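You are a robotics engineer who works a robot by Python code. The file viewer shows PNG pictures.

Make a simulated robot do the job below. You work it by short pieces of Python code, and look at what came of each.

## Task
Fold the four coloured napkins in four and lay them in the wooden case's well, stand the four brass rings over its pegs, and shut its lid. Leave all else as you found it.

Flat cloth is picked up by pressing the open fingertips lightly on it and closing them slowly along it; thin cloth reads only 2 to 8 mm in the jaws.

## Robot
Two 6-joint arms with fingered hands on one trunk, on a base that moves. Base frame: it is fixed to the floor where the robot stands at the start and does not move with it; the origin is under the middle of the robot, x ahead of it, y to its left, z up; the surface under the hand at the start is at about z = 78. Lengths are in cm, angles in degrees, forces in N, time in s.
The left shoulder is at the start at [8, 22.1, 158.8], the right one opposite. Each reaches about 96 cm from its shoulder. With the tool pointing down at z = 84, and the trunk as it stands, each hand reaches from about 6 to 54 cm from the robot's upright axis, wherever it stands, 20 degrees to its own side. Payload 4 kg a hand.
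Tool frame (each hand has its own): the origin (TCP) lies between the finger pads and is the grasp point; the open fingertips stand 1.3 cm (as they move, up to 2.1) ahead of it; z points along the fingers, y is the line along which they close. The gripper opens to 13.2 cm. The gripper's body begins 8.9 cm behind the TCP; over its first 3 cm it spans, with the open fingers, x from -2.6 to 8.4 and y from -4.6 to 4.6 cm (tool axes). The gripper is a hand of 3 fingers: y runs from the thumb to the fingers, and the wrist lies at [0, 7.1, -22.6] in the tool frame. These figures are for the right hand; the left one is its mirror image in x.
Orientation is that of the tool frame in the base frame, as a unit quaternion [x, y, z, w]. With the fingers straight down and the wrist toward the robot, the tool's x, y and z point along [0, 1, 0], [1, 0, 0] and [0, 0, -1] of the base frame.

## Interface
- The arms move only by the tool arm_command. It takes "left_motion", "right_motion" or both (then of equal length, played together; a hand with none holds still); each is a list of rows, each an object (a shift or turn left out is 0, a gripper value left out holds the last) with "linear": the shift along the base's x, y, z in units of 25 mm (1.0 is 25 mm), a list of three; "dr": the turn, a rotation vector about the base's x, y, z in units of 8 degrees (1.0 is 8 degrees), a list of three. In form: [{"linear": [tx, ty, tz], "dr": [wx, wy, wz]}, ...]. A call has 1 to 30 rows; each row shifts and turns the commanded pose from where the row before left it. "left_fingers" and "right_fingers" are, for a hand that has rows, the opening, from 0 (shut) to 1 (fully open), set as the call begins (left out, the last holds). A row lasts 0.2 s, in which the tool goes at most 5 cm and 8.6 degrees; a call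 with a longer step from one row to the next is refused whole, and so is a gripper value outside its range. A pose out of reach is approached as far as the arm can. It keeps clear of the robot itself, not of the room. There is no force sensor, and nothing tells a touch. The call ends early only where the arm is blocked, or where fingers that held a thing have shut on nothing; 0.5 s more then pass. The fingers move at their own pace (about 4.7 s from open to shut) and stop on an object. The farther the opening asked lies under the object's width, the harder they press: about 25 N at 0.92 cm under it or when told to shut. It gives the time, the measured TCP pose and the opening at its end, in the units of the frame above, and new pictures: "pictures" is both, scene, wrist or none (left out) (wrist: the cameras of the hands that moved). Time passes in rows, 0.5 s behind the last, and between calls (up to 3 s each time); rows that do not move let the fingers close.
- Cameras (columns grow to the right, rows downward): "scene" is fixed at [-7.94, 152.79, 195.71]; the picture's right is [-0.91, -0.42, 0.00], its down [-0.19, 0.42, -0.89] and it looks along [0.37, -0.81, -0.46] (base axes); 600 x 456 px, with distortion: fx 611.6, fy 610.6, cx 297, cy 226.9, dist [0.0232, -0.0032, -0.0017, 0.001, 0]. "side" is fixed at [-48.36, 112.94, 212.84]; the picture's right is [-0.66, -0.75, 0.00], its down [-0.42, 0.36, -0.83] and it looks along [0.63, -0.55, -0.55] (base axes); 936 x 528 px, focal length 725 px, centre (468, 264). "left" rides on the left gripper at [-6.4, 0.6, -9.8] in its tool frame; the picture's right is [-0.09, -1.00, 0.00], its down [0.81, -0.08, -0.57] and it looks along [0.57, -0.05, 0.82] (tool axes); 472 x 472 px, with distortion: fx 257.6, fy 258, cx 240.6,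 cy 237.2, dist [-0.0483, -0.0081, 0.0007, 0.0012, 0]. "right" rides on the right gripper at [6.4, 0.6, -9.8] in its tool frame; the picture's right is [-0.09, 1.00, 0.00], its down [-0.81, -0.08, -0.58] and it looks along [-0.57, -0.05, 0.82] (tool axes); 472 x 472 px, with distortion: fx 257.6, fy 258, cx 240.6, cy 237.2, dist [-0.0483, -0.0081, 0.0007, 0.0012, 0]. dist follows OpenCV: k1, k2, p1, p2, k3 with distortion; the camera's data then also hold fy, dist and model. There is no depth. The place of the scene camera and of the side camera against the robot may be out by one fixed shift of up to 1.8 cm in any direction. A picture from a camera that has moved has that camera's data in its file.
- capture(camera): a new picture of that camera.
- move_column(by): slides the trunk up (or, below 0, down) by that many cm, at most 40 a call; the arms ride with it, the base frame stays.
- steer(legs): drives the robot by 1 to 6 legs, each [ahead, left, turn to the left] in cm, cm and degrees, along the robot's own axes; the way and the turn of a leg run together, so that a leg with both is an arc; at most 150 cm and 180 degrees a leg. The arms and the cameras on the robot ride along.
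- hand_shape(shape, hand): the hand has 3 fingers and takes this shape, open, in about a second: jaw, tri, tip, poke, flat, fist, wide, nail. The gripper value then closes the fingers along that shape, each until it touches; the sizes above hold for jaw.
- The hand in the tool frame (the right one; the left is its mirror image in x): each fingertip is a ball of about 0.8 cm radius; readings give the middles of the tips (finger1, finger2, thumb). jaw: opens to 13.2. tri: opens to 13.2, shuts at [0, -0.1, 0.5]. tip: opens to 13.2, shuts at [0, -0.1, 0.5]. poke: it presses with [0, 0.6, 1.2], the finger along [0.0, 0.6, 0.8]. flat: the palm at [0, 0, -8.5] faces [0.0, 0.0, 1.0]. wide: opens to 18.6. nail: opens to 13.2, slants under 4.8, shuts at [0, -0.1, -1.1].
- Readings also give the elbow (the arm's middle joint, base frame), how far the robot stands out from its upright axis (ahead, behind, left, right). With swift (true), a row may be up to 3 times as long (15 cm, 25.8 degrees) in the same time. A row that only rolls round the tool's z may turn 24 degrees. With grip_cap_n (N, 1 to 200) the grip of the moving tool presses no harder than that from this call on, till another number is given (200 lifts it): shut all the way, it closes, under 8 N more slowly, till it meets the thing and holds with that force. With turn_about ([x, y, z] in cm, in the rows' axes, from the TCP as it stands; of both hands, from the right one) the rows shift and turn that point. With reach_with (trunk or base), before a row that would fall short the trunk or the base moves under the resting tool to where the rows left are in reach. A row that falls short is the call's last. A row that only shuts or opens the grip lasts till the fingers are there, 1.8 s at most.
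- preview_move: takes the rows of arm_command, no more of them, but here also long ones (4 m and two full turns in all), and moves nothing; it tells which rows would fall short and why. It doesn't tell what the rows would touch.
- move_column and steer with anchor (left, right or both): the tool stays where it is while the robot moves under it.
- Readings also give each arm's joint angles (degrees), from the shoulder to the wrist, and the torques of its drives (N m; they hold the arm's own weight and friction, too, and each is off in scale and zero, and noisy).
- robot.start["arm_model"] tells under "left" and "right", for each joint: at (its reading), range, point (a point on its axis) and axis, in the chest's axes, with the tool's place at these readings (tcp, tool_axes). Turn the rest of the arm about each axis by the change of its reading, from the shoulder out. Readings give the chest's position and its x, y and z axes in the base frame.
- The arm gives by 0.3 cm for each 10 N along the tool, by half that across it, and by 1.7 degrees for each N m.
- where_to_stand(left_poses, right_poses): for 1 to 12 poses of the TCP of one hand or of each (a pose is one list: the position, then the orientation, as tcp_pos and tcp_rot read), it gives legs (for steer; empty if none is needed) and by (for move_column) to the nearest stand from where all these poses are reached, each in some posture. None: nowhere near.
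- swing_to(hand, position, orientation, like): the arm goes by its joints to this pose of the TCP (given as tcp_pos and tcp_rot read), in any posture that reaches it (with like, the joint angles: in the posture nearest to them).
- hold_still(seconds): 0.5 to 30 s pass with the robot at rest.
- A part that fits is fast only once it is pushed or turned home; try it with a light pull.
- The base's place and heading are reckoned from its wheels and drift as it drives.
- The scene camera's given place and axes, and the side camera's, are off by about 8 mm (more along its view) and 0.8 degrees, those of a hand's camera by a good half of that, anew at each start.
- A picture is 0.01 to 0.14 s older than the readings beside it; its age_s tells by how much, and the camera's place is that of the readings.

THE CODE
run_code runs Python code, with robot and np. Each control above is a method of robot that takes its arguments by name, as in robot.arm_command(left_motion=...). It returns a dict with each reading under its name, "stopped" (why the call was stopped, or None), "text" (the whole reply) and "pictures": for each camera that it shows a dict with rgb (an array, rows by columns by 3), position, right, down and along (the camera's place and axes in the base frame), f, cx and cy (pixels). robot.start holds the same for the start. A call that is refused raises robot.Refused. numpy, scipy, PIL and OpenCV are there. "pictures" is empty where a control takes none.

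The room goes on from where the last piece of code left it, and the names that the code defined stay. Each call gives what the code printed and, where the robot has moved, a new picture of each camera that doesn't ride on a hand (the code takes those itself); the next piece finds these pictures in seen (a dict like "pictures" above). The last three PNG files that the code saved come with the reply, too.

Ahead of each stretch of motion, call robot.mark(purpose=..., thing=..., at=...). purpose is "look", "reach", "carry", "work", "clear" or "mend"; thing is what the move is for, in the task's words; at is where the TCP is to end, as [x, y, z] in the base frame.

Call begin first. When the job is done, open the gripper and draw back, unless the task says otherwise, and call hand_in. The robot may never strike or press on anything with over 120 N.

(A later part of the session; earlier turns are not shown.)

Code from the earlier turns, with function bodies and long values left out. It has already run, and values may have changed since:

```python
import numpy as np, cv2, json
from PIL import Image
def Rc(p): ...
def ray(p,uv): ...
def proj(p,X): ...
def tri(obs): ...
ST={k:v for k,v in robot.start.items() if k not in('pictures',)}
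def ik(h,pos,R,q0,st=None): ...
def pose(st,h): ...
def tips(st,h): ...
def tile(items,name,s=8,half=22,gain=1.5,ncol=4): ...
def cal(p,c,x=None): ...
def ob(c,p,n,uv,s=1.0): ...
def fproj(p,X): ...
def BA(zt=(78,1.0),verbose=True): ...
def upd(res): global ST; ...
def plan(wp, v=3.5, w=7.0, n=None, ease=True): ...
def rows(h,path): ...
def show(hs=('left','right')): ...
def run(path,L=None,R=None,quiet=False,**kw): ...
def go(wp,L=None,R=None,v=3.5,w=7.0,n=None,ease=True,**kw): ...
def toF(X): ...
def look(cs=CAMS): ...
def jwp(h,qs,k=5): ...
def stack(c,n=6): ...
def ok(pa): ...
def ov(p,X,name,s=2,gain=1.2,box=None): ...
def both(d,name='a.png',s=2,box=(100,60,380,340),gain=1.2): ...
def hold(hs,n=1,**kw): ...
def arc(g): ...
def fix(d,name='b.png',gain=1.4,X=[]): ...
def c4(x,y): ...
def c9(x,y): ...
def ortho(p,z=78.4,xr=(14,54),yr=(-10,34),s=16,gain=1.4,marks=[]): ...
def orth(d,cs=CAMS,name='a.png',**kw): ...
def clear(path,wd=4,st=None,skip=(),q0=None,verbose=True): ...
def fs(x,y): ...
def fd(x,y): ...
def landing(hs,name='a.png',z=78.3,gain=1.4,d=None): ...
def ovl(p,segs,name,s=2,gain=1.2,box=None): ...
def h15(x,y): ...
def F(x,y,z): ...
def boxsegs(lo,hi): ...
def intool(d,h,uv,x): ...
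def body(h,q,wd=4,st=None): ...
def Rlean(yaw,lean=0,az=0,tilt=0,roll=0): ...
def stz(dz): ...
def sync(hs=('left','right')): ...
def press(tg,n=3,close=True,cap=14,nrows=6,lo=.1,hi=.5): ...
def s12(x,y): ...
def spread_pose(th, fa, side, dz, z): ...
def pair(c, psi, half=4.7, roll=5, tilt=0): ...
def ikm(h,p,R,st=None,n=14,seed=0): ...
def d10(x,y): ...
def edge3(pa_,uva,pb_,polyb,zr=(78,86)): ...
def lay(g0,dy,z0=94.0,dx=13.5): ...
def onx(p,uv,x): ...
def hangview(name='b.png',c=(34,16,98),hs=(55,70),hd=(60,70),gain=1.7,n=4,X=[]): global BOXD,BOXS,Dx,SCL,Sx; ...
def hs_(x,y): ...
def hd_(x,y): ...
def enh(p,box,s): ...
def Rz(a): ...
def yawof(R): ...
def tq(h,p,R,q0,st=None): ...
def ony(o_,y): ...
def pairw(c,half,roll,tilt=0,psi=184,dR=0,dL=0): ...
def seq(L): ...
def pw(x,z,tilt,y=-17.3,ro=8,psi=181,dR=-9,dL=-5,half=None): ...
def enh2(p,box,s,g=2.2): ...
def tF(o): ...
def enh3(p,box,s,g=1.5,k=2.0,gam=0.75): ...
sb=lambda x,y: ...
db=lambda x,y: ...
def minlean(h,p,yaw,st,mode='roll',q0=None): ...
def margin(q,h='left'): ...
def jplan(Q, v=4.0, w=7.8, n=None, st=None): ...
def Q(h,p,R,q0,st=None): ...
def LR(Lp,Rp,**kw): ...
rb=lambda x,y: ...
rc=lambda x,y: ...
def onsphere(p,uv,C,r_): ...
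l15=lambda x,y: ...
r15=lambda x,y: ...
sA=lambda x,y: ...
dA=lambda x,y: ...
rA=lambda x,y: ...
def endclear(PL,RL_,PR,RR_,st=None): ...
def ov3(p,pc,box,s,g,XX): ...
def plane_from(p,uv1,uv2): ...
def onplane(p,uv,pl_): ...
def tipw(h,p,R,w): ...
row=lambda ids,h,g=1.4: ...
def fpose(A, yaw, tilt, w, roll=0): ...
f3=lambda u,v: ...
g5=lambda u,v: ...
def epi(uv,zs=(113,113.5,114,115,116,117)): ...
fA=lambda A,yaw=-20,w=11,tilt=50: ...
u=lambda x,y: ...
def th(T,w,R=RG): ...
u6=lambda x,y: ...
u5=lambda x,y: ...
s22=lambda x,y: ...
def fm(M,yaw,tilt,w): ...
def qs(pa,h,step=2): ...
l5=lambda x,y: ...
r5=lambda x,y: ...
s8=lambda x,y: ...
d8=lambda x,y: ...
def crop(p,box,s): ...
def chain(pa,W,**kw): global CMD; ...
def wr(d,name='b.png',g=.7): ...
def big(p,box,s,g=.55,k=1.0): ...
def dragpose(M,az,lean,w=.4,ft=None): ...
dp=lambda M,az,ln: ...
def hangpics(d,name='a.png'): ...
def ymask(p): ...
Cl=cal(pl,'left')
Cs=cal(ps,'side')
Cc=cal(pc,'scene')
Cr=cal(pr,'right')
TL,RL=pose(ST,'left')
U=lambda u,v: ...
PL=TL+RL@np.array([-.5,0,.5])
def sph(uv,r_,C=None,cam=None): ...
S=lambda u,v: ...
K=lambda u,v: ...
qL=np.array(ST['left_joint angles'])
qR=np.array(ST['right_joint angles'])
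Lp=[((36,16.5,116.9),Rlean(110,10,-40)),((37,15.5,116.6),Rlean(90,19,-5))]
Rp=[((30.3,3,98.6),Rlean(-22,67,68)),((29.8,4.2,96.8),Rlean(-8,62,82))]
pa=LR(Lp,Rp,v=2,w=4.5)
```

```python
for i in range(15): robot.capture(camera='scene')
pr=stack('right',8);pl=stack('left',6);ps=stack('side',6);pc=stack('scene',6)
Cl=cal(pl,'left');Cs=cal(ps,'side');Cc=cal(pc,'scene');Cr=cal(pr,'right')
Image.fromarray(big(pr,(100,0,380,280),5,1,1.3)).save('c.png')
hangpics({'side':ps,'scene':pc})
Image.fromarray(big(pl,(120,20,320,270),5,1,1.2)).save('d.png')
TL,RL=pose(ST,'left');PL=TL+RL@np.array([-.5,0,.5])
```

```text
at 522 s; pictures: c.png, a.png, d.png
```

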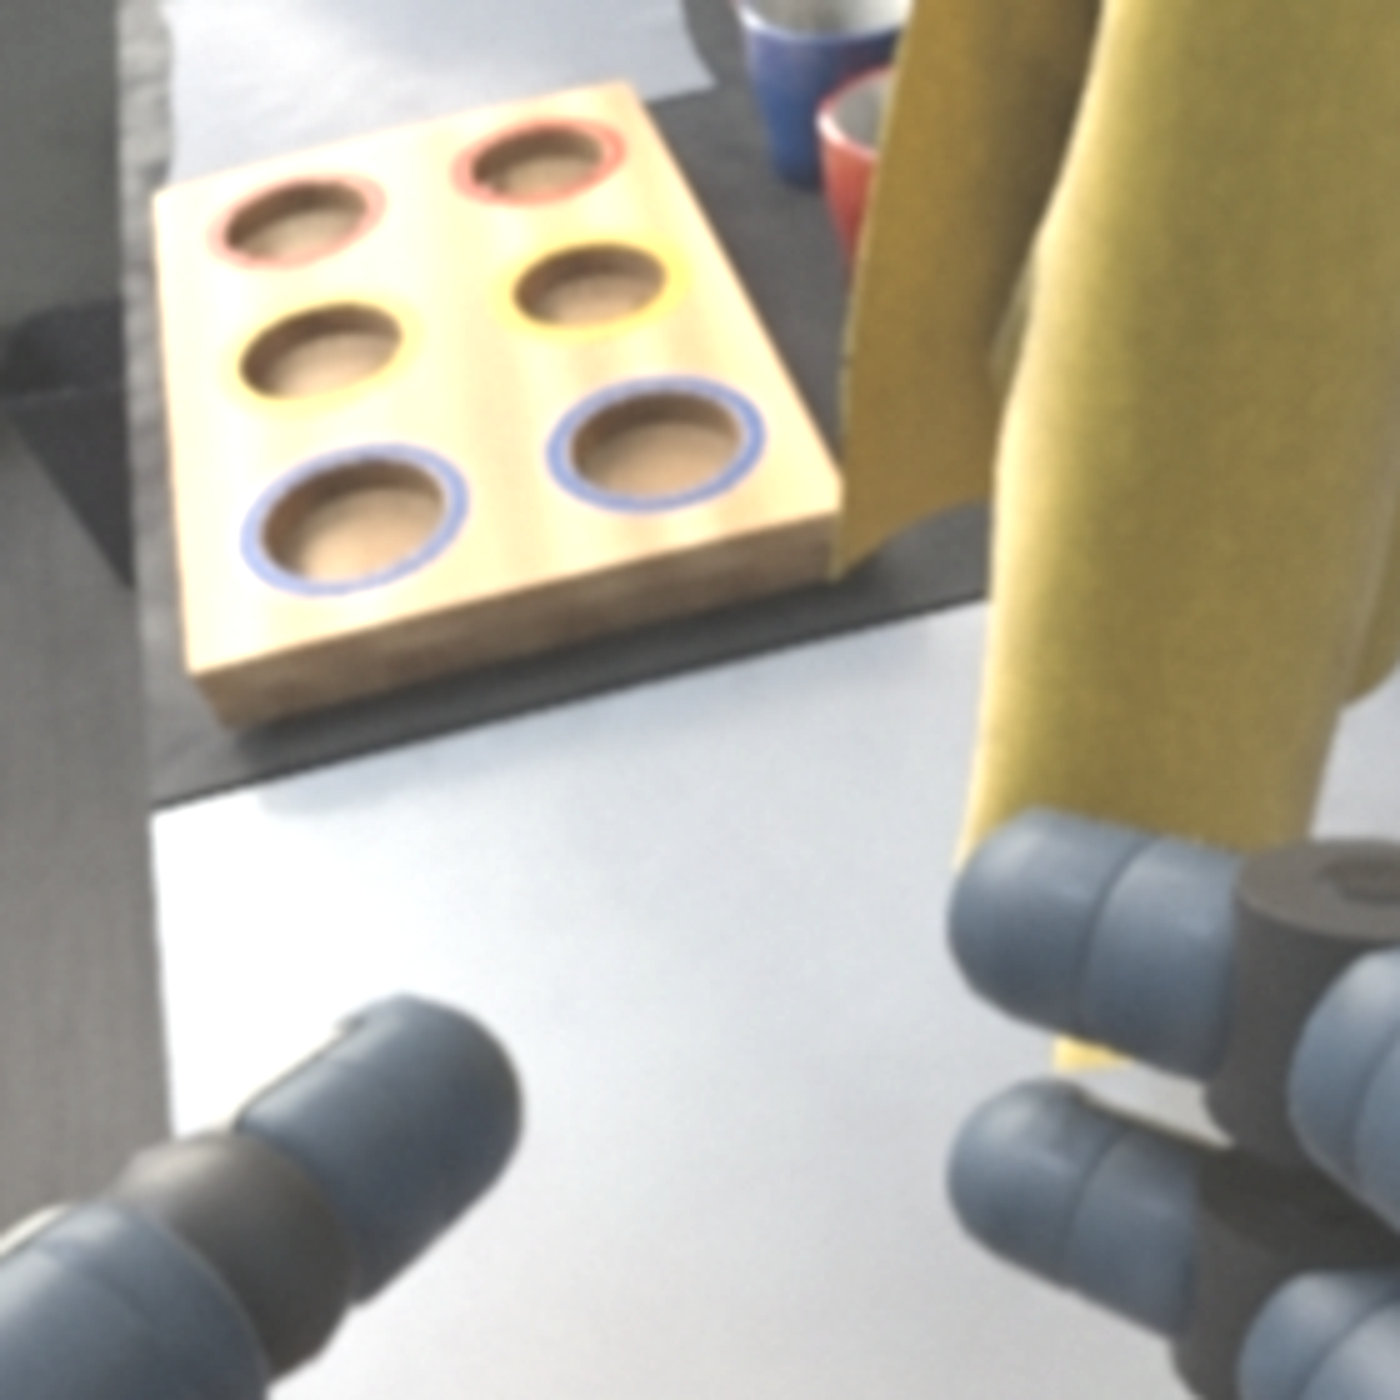

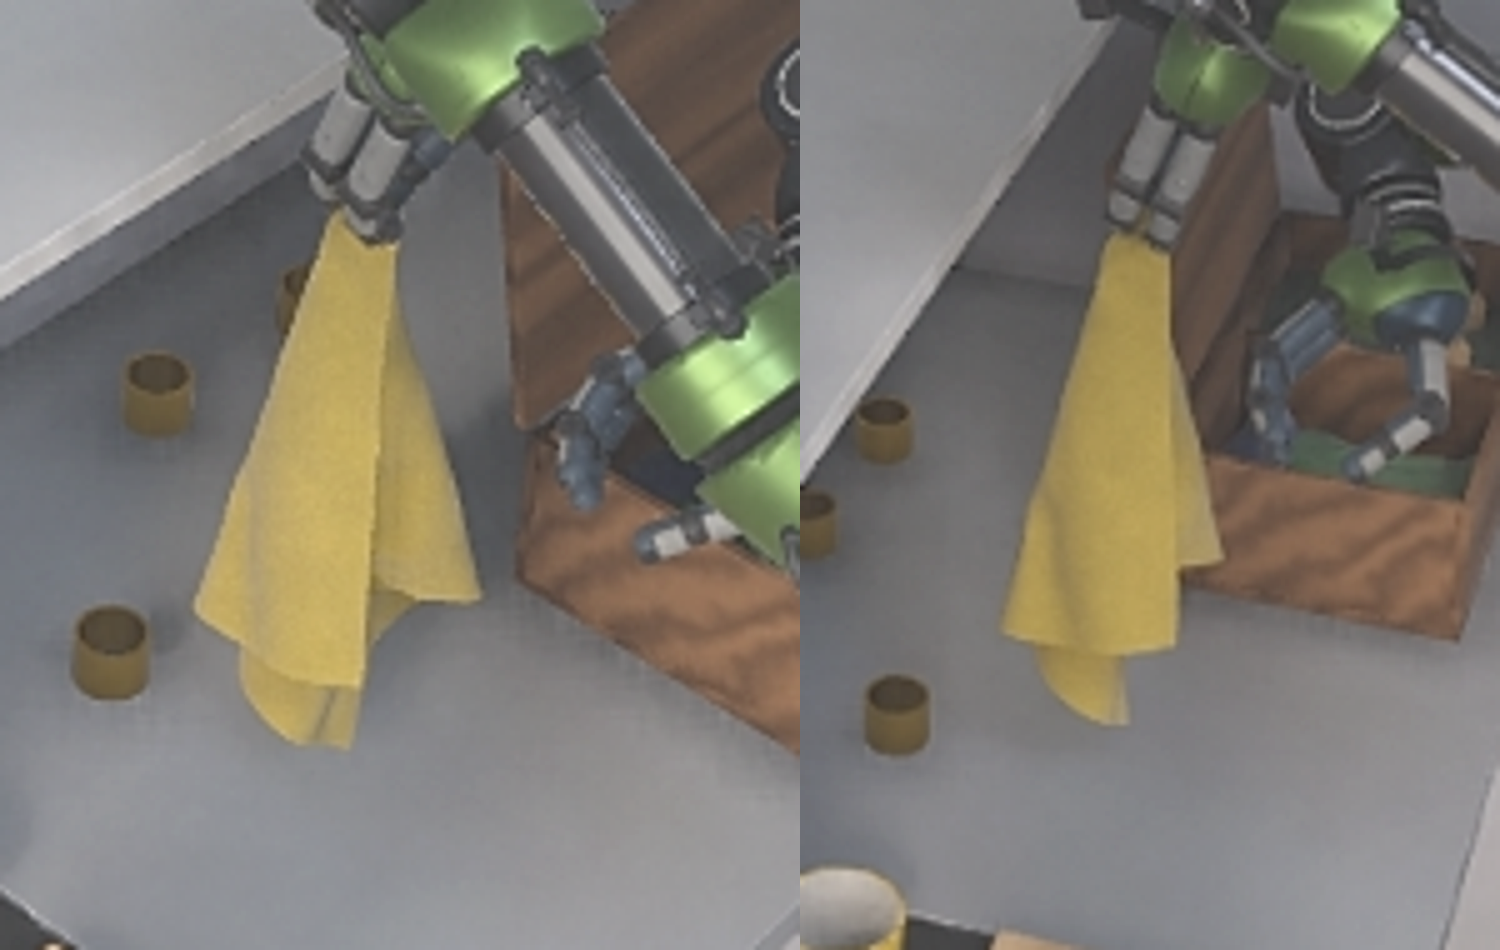

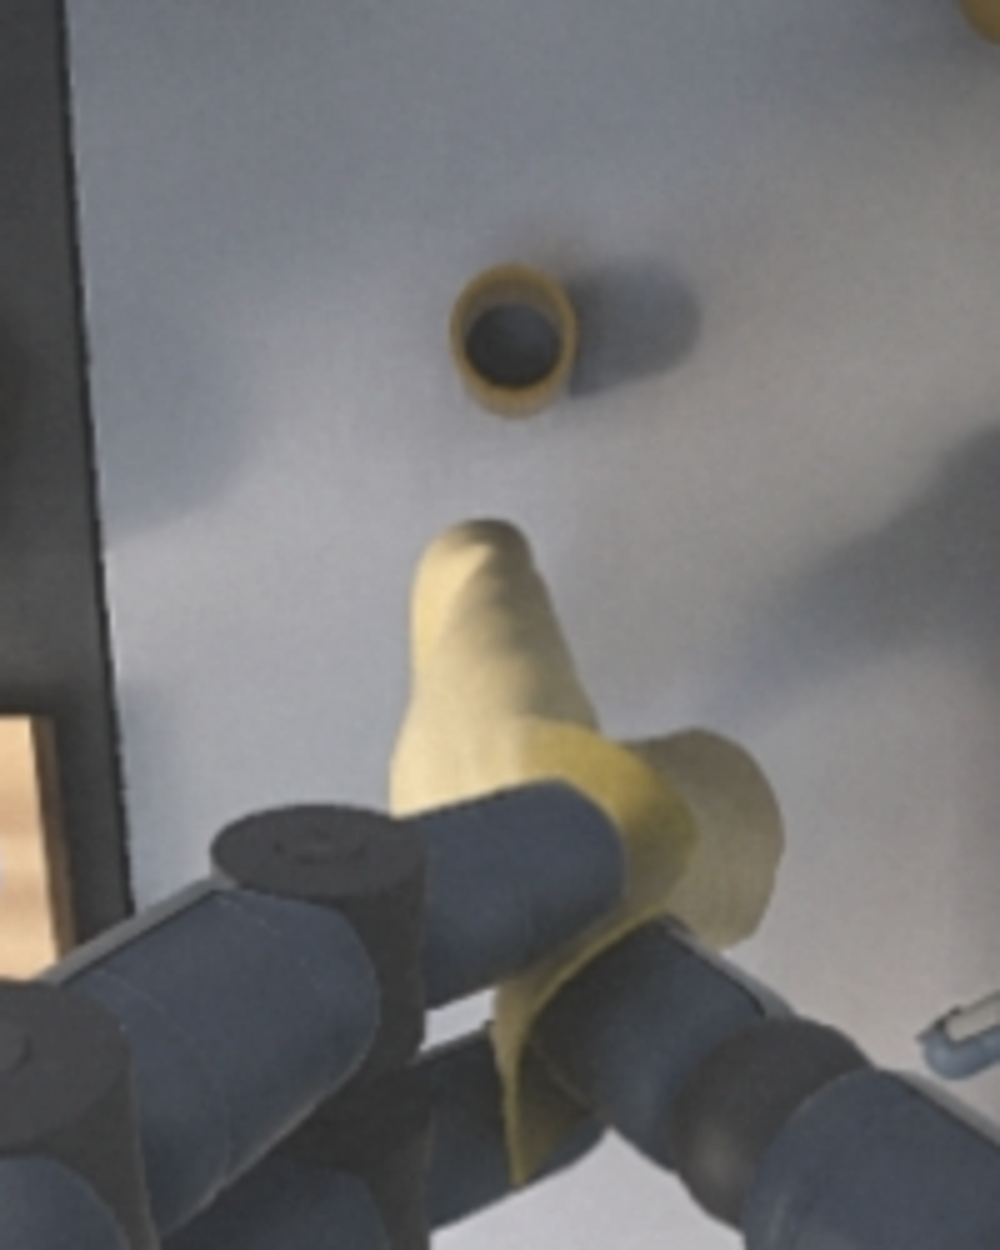

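```python
U=lambda u,v:(100+u/5-.5,v/5-.5)
A_,e=tri([(Cr,U(835,580)),(Cs,S(360,688)),(Cc,K(1175,646))]);print('A',A_,e,np.linalg.norm(A_-PL))
print('A(r,side)',tri([(Cr,U(835,580)),(Cs,S(360,688))]),'A(r,scene)',tri([(Cr,U(835,580)),(Cc,K(1175,646))]))
X,e=tri([(Cs,S(482,600)),(Cc,K(1223,561))]);print('other',X,e,np.linalg.norm(X-PL),(np.array(proj(Cr,X)).ravel()-[100,0])*5)
X,e=tri([(Cs,S(350,748)),(Cc,K(1128,724))]);print('low',X,e,np.linalg.norm(X-PL),(np.array(proj(Cr,X)).ravel()-[100,0])*5)
X,e=tri([(Cs,S(195,610)),(Cc,K(1003,630))]);print('leftfold',X,e,np.linalg.norm(X-PL))
# bottom edge: planes from side and scene, rays from right
pl_s=plane_from(Cs,S(360,688),S(290,678));pl_c=plane_from(Cc,K(1175,646),K(1110,655))
for uv in [(880,543),(930,518),(985,500)]: print(uv,onplane(Cr,U(*uv),pl_s),onplane(Cr,U(*uv),pl_c))
pl_s=plane_from(Cs,S(360,688),S(378,480));pl_c=plane_from(Cc,K(1175,646),K(1176,480))
for uv in [(842,480),(846,350),(880,170)]: print('edge',uv,onplane(Cr,U(*uv),pl_s))
print(Cr['position'])
```

```text
A [33.74 17.66 90.64] [0.03, 0.03, 0.05] 25.987072098742125
A(r,side) (array([33.7 , 17.65, 90.66]), [0.0, 0.0]) A(r,scene) (array([33.75, 17.69, 90.63]), [0.04, 0.04])
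other [33.91  8.98 90.83] [0.02, 0.02] 26.479520977090033 [988.42 981.02]
low [37.93 13.08 80.41] [0.01, 0.01] 35.90426621840805 [1059.21 1070.24]
leftfold [43.77 18.79 89.29] [0.12, 0.12] 27.8362129476735
(880, 543) [34.66 18.38 90.65] [34.66 18.37 90.65]
(930, 518) [35.71 18.99 90.49] [35.7  18.95 90.52]
(985, 500) [36.9  19.57 90.22] [36.86 19.46 90.3 ]
edge (842, 480) [33.78 17.57 92.55]
edge (846, 350) [33.81 17.54 94.62]
edge (880, 170) [34.13 17.17 97.09]
[ 29.45  -0.6  105.57]
at 522 s; pictures: none, as the robot has not moved
```

```python
pl_s=plane_from(Cs,S(482,600),S(440,430))
OF=[onplane(Cr,U(*uv),pl_s) for uv in [(968,850),(990,600),(1000,450),(1040,250)]];print(np.round(OF,1))
qR=np.array(ST['right_joint angles'])
RC=Rlean(-53,60,37)
TP=np.array([33.78,17.57,92.9])+np.array([.8,.6,0])*1.0
print(TP,tipw('right',TP,RC,0))
Rp=[((28,7.5,96.4),Rlean(-24,62,66)),((28,12,95.8),Rlean(-44,61,46)),(TP-5.5*RC[:,2],RC)]
pa=plan({'right':Rp},v=2.5,w=6)
al,p2=chain(pa,{'right':[(TP,RC)]},v=1.5)
print(clear(al,wd=2.8),ok(al))
def dcloth(path,h,w,pts):
    q=ST[h+'_joint angles'];out=[]
    for p,R in path[h]:
        q,e=ik(h,p,R,q);m=(99,)
        for nm,a,b,r in body(h,q,w):
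            dd=np.linalg.norm(np.linspace(a,b,8)[:,None]-np.array(pts)[None],axis=2).min()-r
            if dd<m[0]: m=(round(float(dd),1),nm)
        out.append(m)
    return out
pts=np.vstack([np.linspace([33.9,9,90.8],OF[-1],8),np.linspace(OF[-1],[36,14,110],8),np.linspace([37.9,13,91],[37.5,14,105],8)])
print(dcloth(al,'right',2.8,pts))
```

```text
[[33.6  9.8 92.7]
 [33.8 10.7 95.7]
 [33.9 11.1 97.2]
 [34.2 11.5 98.9]]
[34.58 18.17 92.9 ] [[35.9 18.1 93.7]
 [35.  17.4 91.6]
 [34.3 19.1 92.7]]
right 15 rows ikerr 0.0 qend [-56.  -9.   0.  76.  87. -23.  14.] maxdq 13.0 {}
between arms (10.4, 'f1', 'cam', 12)
9.250965808646601 True
[(5.1, 'f1'), (4.8, 'f1'), (4.4, 'f1'), (3.8, 'f1'), (3.3, 'f1'), (2.9, 'f1'), (2.9, 'f1'), (2.6, 'f1'), (1.6, 'f1'), (1.1, 'f1'), (0.8, 'f1'), (0.2, 'f1'), (0.0, 'fb'), (0.2, 'fb'), (0.2, 'fb')]
at 522 s; pictures: scene, side
```

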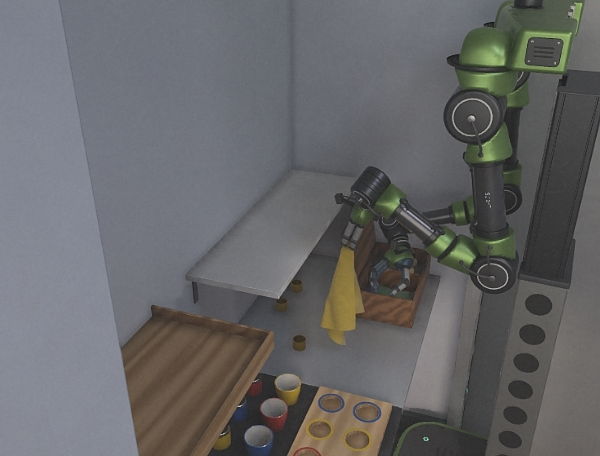

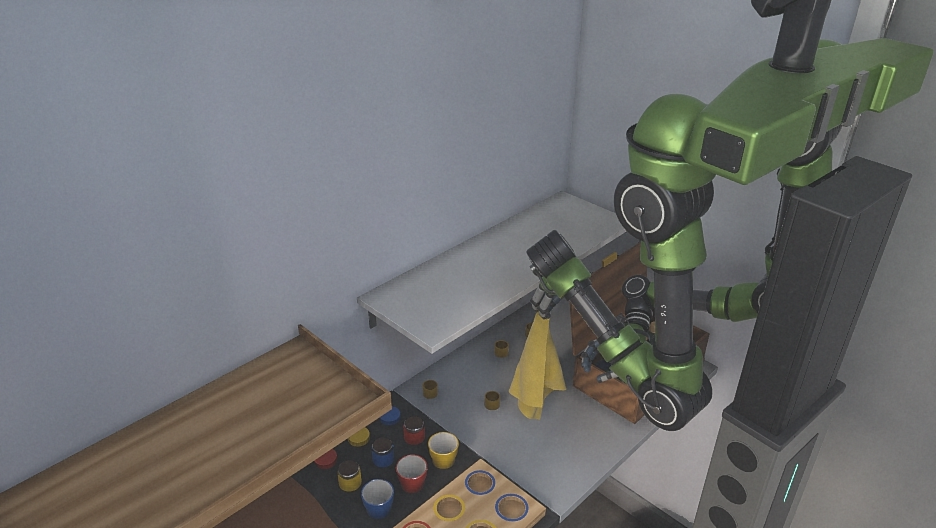

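```python
RC=Rlean(-58,60,32)
Rp=[((27.8,7.5,96.4),Rlean(-25,62,65)),((27.6,12.3,95.8),Rlean(-46,61,44)),(TP-5.0*RC[:,2],RC)]
pa=plan({'right':Rp},v=2.5,w=6)
al,p2=chain(pa,{'right':[(TP,RC)]},v=1.5)
c_=clear(al,wd=2.5);o_=ok(al);print(c_,o_)
print(dcloth(al,'right',2.5,pts))
if c_>1 and o_:
    run(pa,R=2.5)
    pr=stack('right',6);ps=stack('side',4);pc=stack('scene',4)
    Cs=cal(ps,'side');Cc=cal(pc,'scene');Cr=cal(pr,'right')
    Image.fromarray(big(pr,(100,40,380,320),5,1,1.3)).save('d.png')
    hangpics({'side':ps,'scene':pc},'b.png')
    print('A pred',(np.array(proj(Cr,A_)).ravel()+.5-[100,40])*5)
```

```text
right 16 rows ikerr 0.0 qend [-60.  -9.   0.  76.  89. -15.  15.] maxdq 13.0 {}
between arms (10.5, 'f1', 'cam', 13)
9.20545315187431 True
[(5.2, 'f1'), (4.9, 'f1'), (4.6, 'f1'), (4.2, 'f1'), (3.8, 'f1'), (3.5, 'f1'), (3.4, 'f1'), (3.5, 'f1'), (2.9, 'f1'), (2.0, 'f1'), (1.6, 'f1'), (1.3, 'f1'), (0.7, 'f1'), (0.5, 'f1'), (0.6, 'fb'), (0.7, 'fb')]
right pos [30.89 16.   95.5 ] err [-0.02  0.12  0.1 ] rot err [0.04 0.15 0.38] w 2.48 q [-64.9, -16.7, 0.0, 87.3, 72.0, -11.3, 34.4] tq [1.08, 2.43, -0.65, 8.62, 0.16, 0.18, -0.23]
t 525.0 stopped None chest [0.11, 0.02, 158.75]
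A pred [752.24 857.56]
at 525 s; pictures: scene, side, d.png, b.png
```

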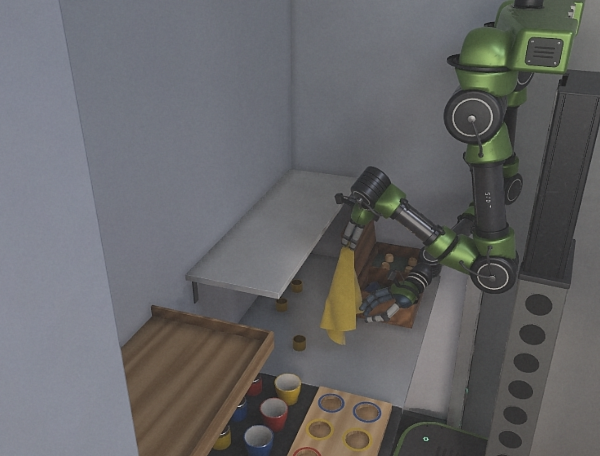

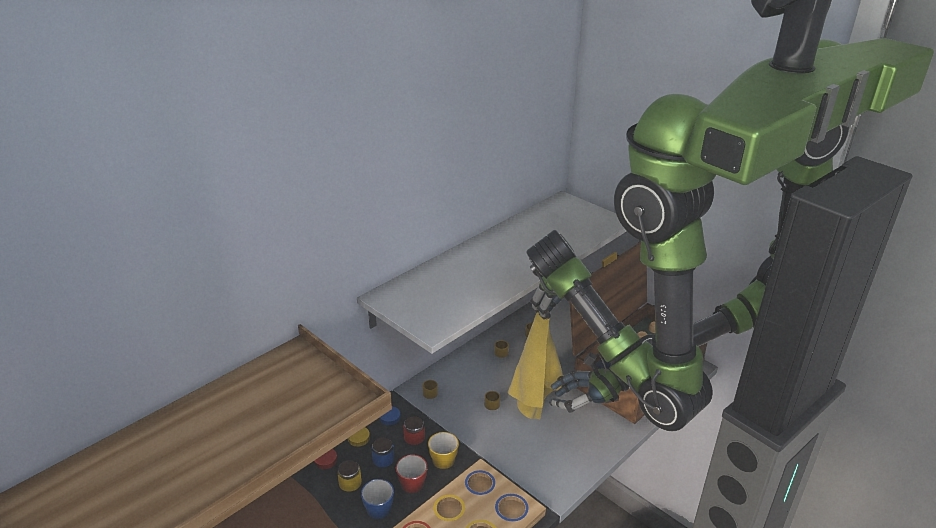

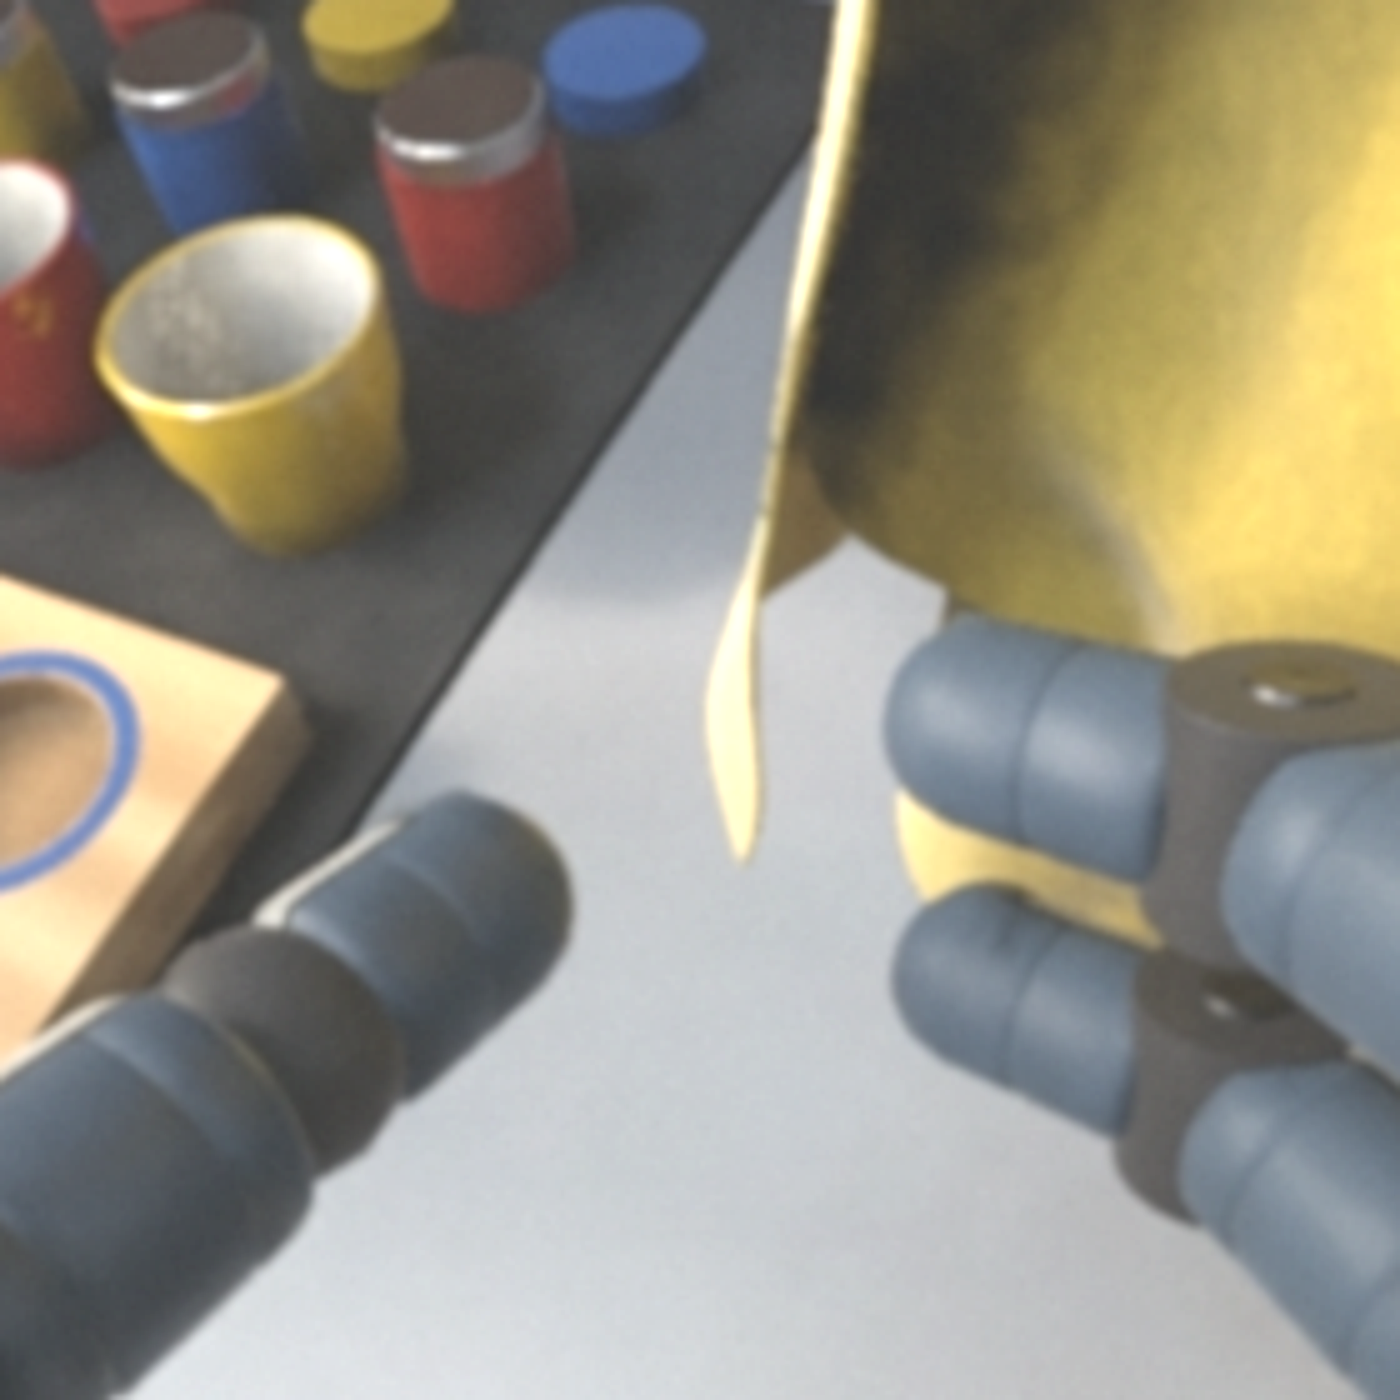

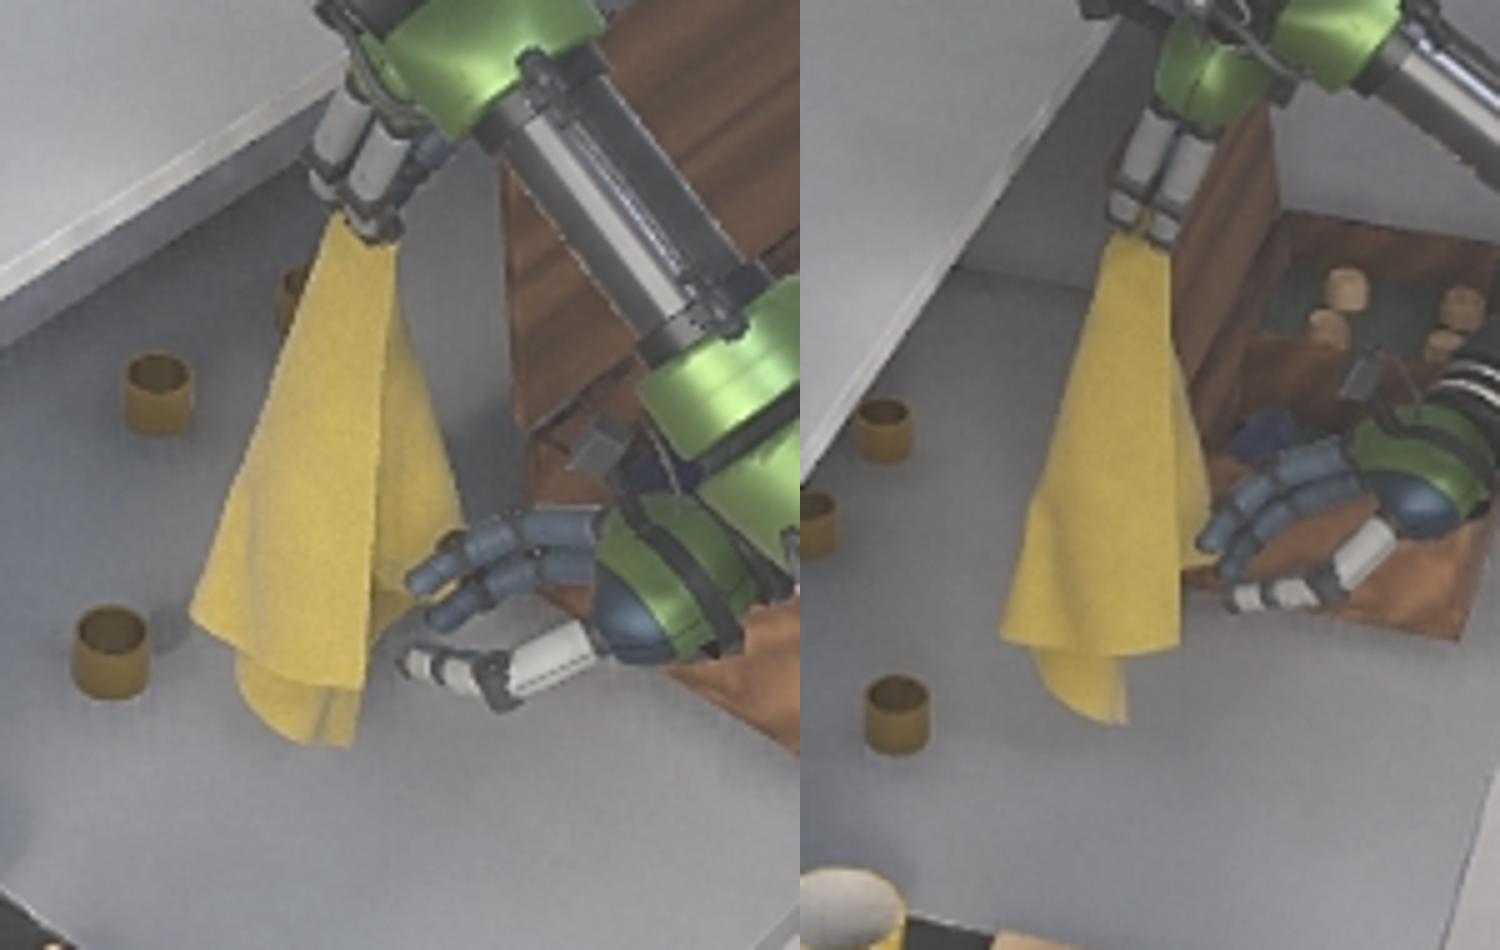

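```python
U=lambda u,v:(100+u/5-.5,40+v/5-.5)
A_,e=tri([(Cr,U(743,863)),(Cs,S(362,690)),(Cc,K(1178,647))]);print(A_,e)
TP=np.array([A_[0]+.08,A_[1]-.09,93.0])+np.array([.82,.57,0])*1.05
pa=plan({'right':[(TP,RC)]},v=1.6)
print(TP,ok(pa))
run(pa,quiet=True)
hold(['right'],6,R=0,grip_cap_n=14)
print(ST['right_fingertips'],ST['left_fingertips'])
d=look();hangpics(d);wr(d,g=.9)
print(np.linalg.norm(pose(ST,'right')[0]-pose(ST,'left')[0]))
```

```text
[33.58 17.7  90.66] [0.03, 0.04, 0.02]
[34.52 18.21 93.  ] True
right pos [34.51 18.27 93.11] err [-0.01  0.06  0.11] rot err [0.14 0.18 0.43] w 0.0 q [-60.0, -9.6, 0.0, 76.9, 87.7, -15.2, 16.4] tq [0.79, 4.06, -0.47, 8.27, 0.24, -0.04, -0.12]
t 529.3 stopped None chest [0.13, 0.05, 158.75]
[[1.16, 0.38, 0.59], [-1.19, 0.33, 0.59], [0.02, -0.57, 0.51]] [[-1.17, 0.53, 0.68], [1.12, 0.43, 0.6], [0.05, -0.24, 0.42]]
pic set 128
23.724327176971748
at 529 s; pictures: scene, side, a.png, b.png
```

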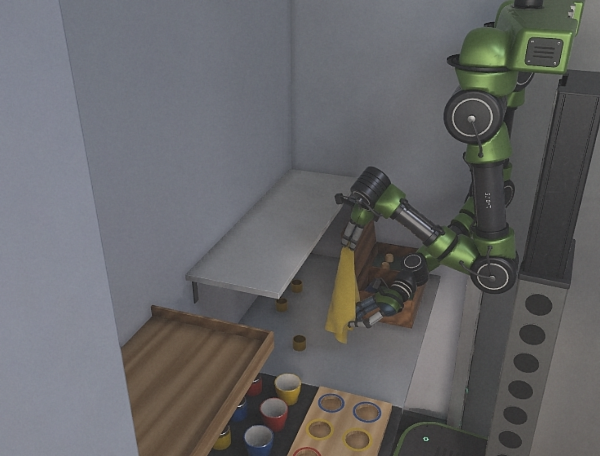

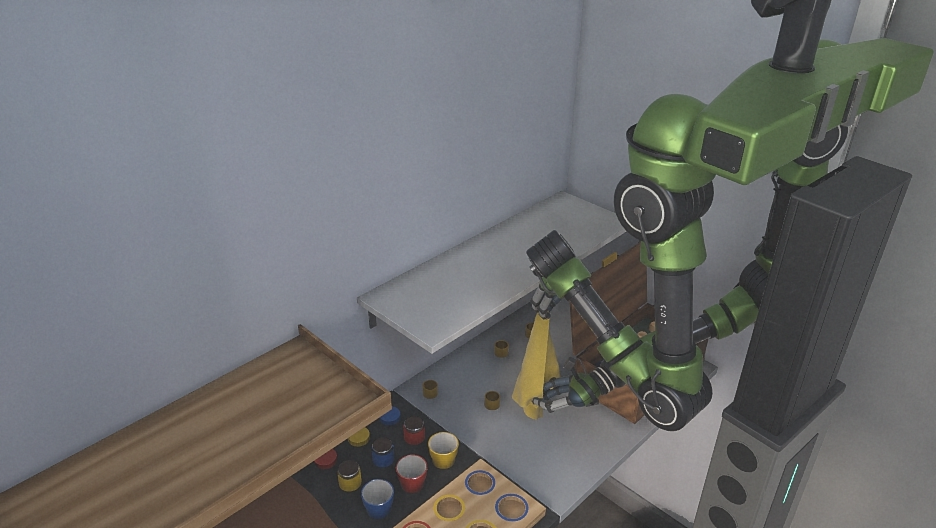

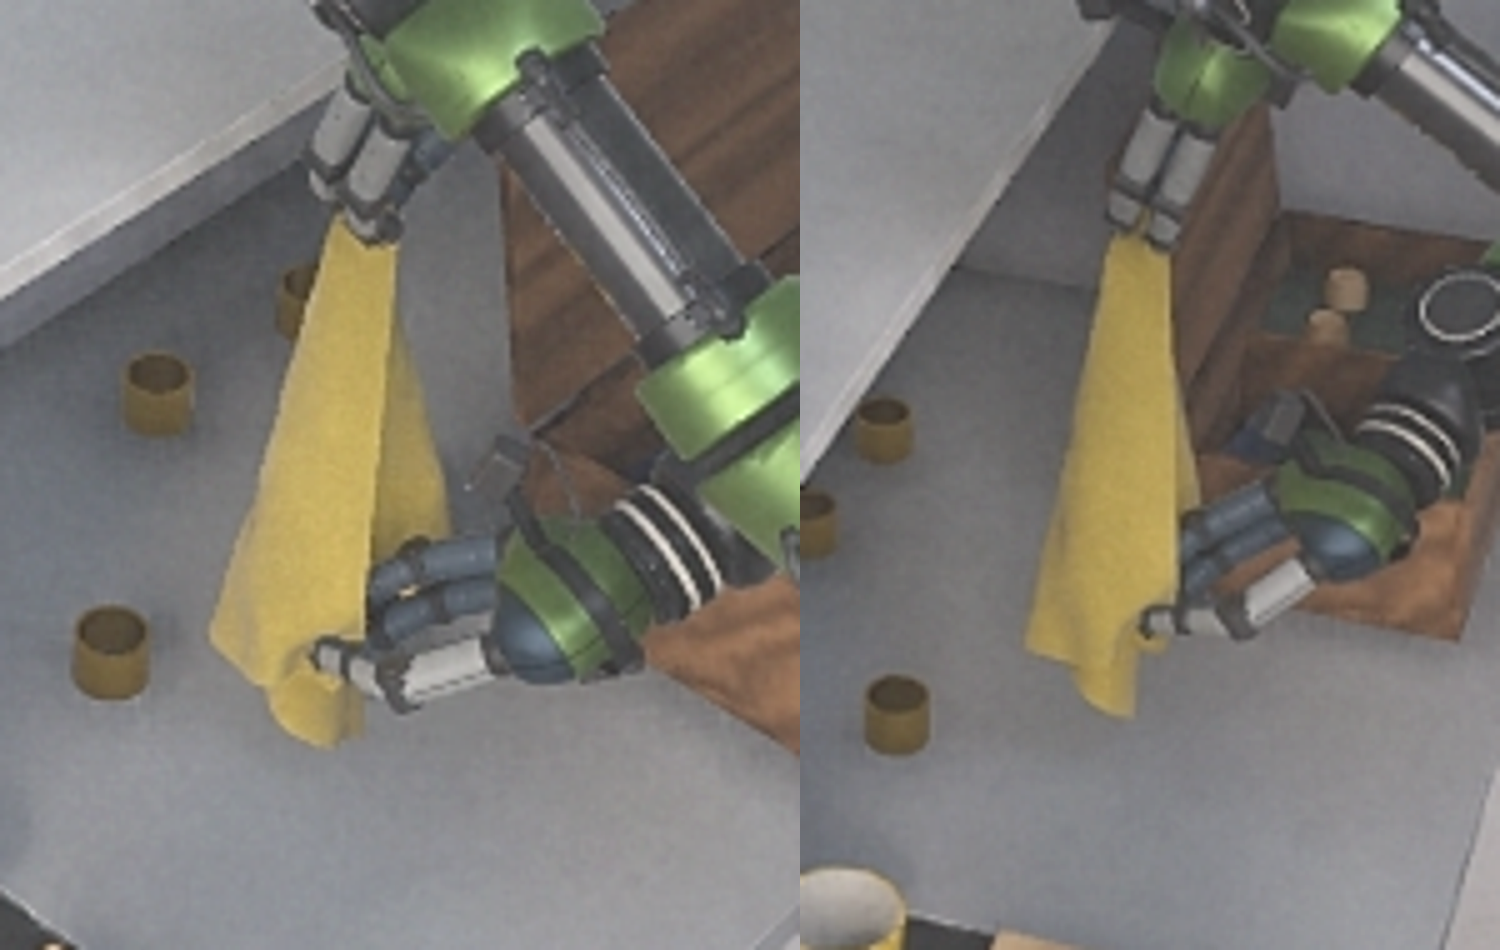

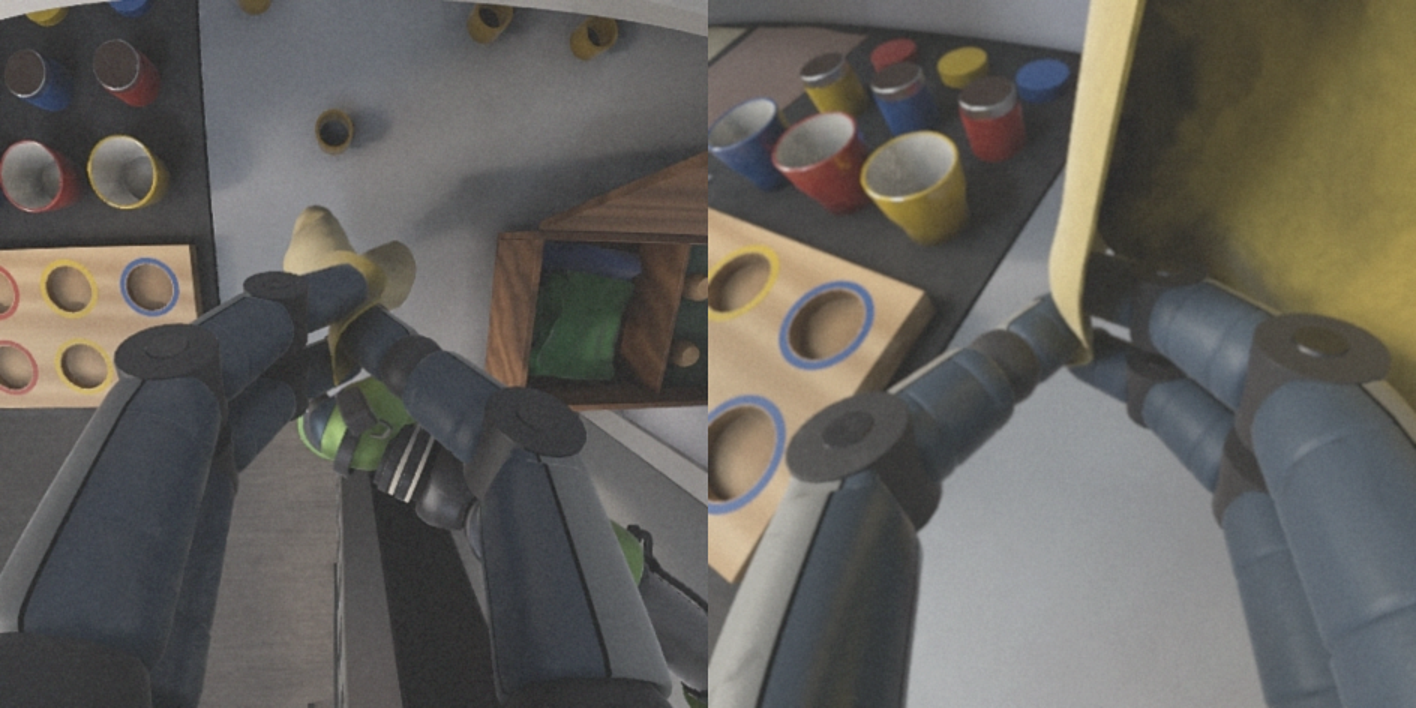

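```python
Lp=[((38.6,13.3,114.2),Rlean(92,20,5)),((40.6,10.3,111.8),Rlean(93,23,15)),((42.6,6.8,108.6),Rlean(95,27,22)),((43.3,5.4,107.0),Rlean(95,29,24)),((43.4,5,106.3),Rlean(95,30,24))]
Rp=[((31,15,93.8),Rlean(-57,57,38)),((27,11,95.8),Rlean(-60,51,46)),((23.0,6.8,99.8),Rlean(-68,39,55)),((21.2,4.3,104),Rlean(-78,28,66)),((20.9,3.7,106.3),Rlean(-84,20,80))]
pa=LR(Lp,Rp,v=2.2,w=5)
sep=lambda pa:np.round([np.linalg.norm(a[0]-b[0]) for a,b in zip(pa['left'],pa['right'])],1)
print(sep(pa));c_=clear(pa,wd=0);o_=ok(pa);print(c_,o_)
L1=[((43.5,5.2,104.2),Rlean(95,32,22)),((43.5,10,100.2),Rlean(95,33,16)),((43.4,15,95.2),Rlean(95,29,16)),((43.4,20.2,89.9),Rlean(95,22,25))]
R1=[((21.0,3.8,104.2),Rlean(-85,19,80)),((21.0,8.6,100.2),Rlean(-85,18,84)),((20.9,13.6,95.2),Rlean(-85,17,88)),((20.9,18.8,89.9),Rlean(-85,16,90))]
al,p2=chain(pa,{'left':L1,'right':R1},v=2.2)
print(clear(al,wd=0))
```

```text
[23.5 22.8 22.  21.5 21.2 21.  21.  21.  21.3 21.5 21.8 22.  22.3 22.4
 22.5 22.5 22.5]
left 17 rows ikerr 0.0 qend [-31. -14.   0. 120.  11. -67. 115.] maxdq 4.0 {}
right 17 rows ikerr 0.0 qend [-43. -33.   0. 129.  49. -59. 113.] maxdq 9.0 {}
between arms (4.2, 'flange', 'cam', 16)
4.2 True
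left 30 rows ikerr 0.0 qend [  3. -15.   0.  94.  36. -64.  73.] maxdq 7.0 {'shelf': (2.7, 'cam', 22)}
right 30 rows ikerr 0.0 qend [-64.  -8.   0.  85.  47. -34. 119.] maxdq 9.0 {}
between arms (3.2, 'flange', 'cam', 21)
2.6756505414958855
at 529 s; pictures: scene, side
```

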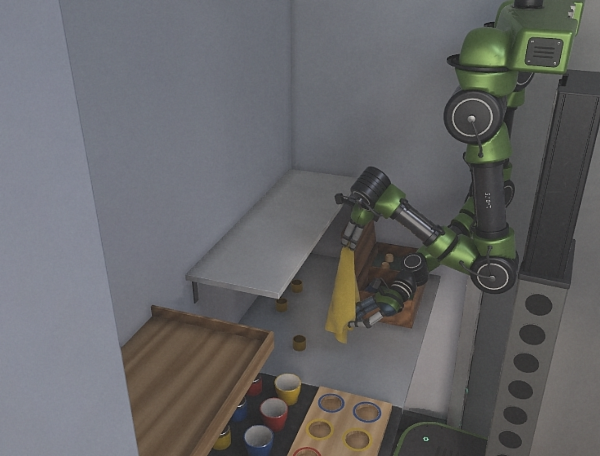

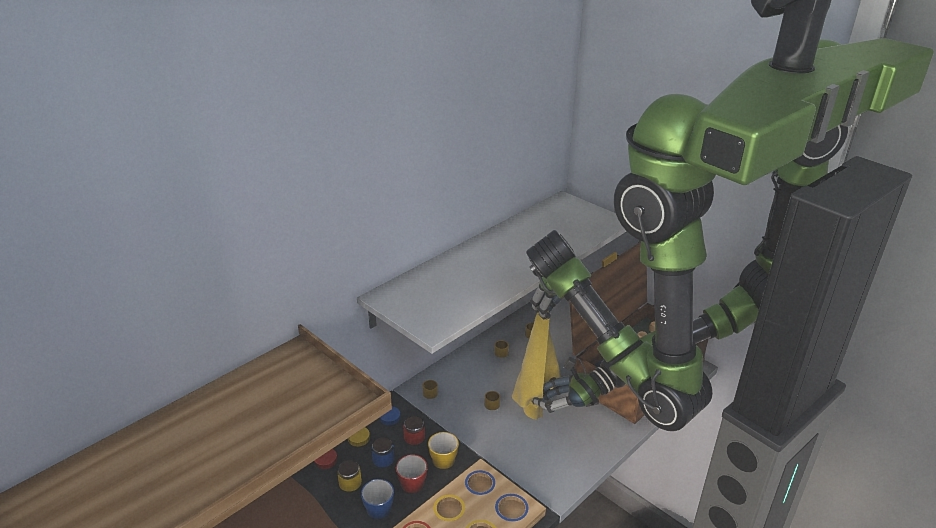

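```python
Lp=[((38.6,13.3,114.2),Rlean(92,20,5)),((40.6,10.3,111.8),Rlean(93,22,15)),((42.4,6.8,108.6),Rlean(95,24,25)),((42.9,5.4,107.0),Rlean(95,25,28)),((43.0,5,106.3),Rlean(95,26,28))]
Rp=[((31,15,93.8),Rlean(-57,57,38)),((27,11,95.8),Rlean(-60,51,46)),((23.0,6.8,99.8),Rlean(-68,39,55)),((21.3,4.3,104),Rlean(-78,28,66)),((21.0,3.7,106.3),Rlean(-84,20,80))]
pa=LR(Lp,Rp,v=2.2,w=5)
print(sep(pa));c_=clear(pa,wd=0,verbose=False);o_=ok(pa);print(c_,o_)
if c_>1 and o_:
    robot.mark(purpose='work',thing='yellow napkin',at=[32,4.3,106.3])
    run(pa);print(ST['right_fingertips'],ST['left_fingertips'])
```

```text
[23.5 22.8 22.  21.5 21.2 21.  20.9 21.  21.2 21.3 21.5 21.6 21.8 21.9
 22.  22.  22. ]
4.129558437800081 True
left pos [ 42.93   4.87 106.25] err [-0.07 -0.13 -0.05] rot err [-0.08  0.25 -0.17] w 0.0 q [-30.3, -12.5, 0.0, 119.7, 13.5, -72.7, 116.6] tq [0.83, 5.92, 0.91, 8.67, -0.65, 1.33, -0.21]
right pos [ 21.06   3.62 106.44] err [ 0.06 -0.08  0.14] rot err [ 0.31  0.39 -0.1 ] w 0.0 q [-42.3, -33.3, 0.0, 129.6, 49.5, -60.1, 112.9] tq [0.13, -1.52, -0.54, 9.24, 1.22, -0.13, 0.36]
t 533.4 stopped None chest [0.1, -0.04, 158.75]
[[1.16, 0.38, 0.59], [-1.19, 0.33, 0.59], [0.03, -0.49, 0.37]] [[-1.17, 0.53, 0.68], [1.12, 0.43, 0.6], [0.03, -0.4, 0.4]]
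at 533 s; pictures: scene, side
```

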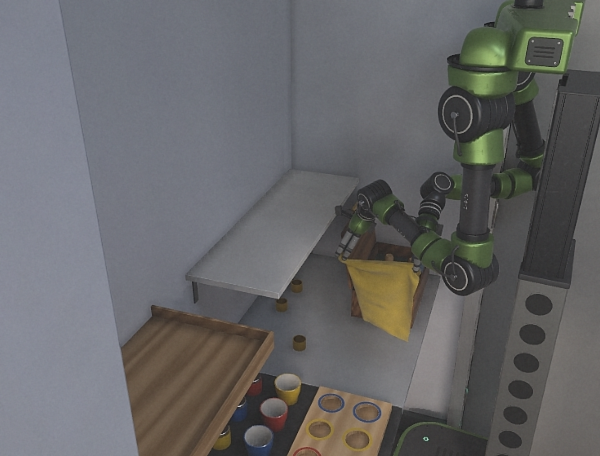

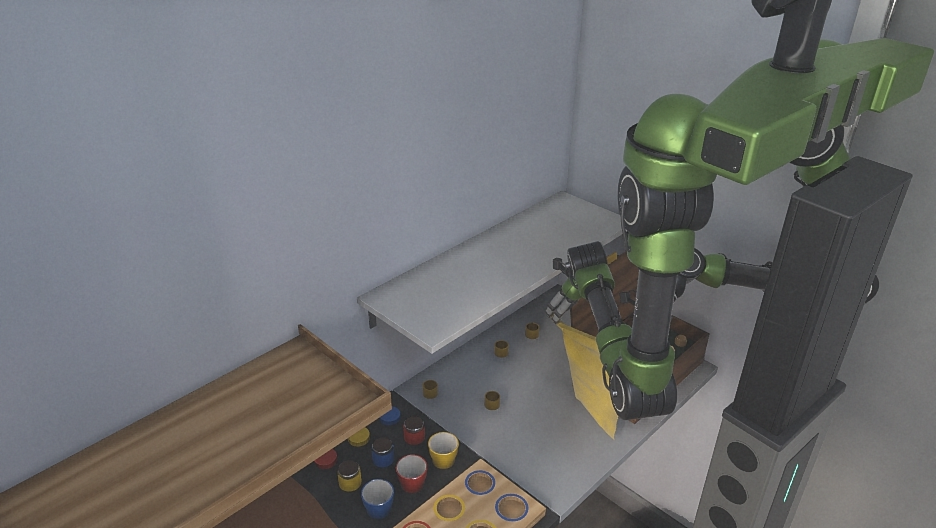

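```python
d=look()
A=big(d['side'],(500,300,690,490),4,.9,1.15);B=big(d['scene'],(290,190,480,380),4,.9,1.2)
Image.fromarray(np.hstack([A,B])).save('a.png');wr(d,g=.9)
```

```text
pic set 129
at 534 s; pictures: a.png, b.png
```

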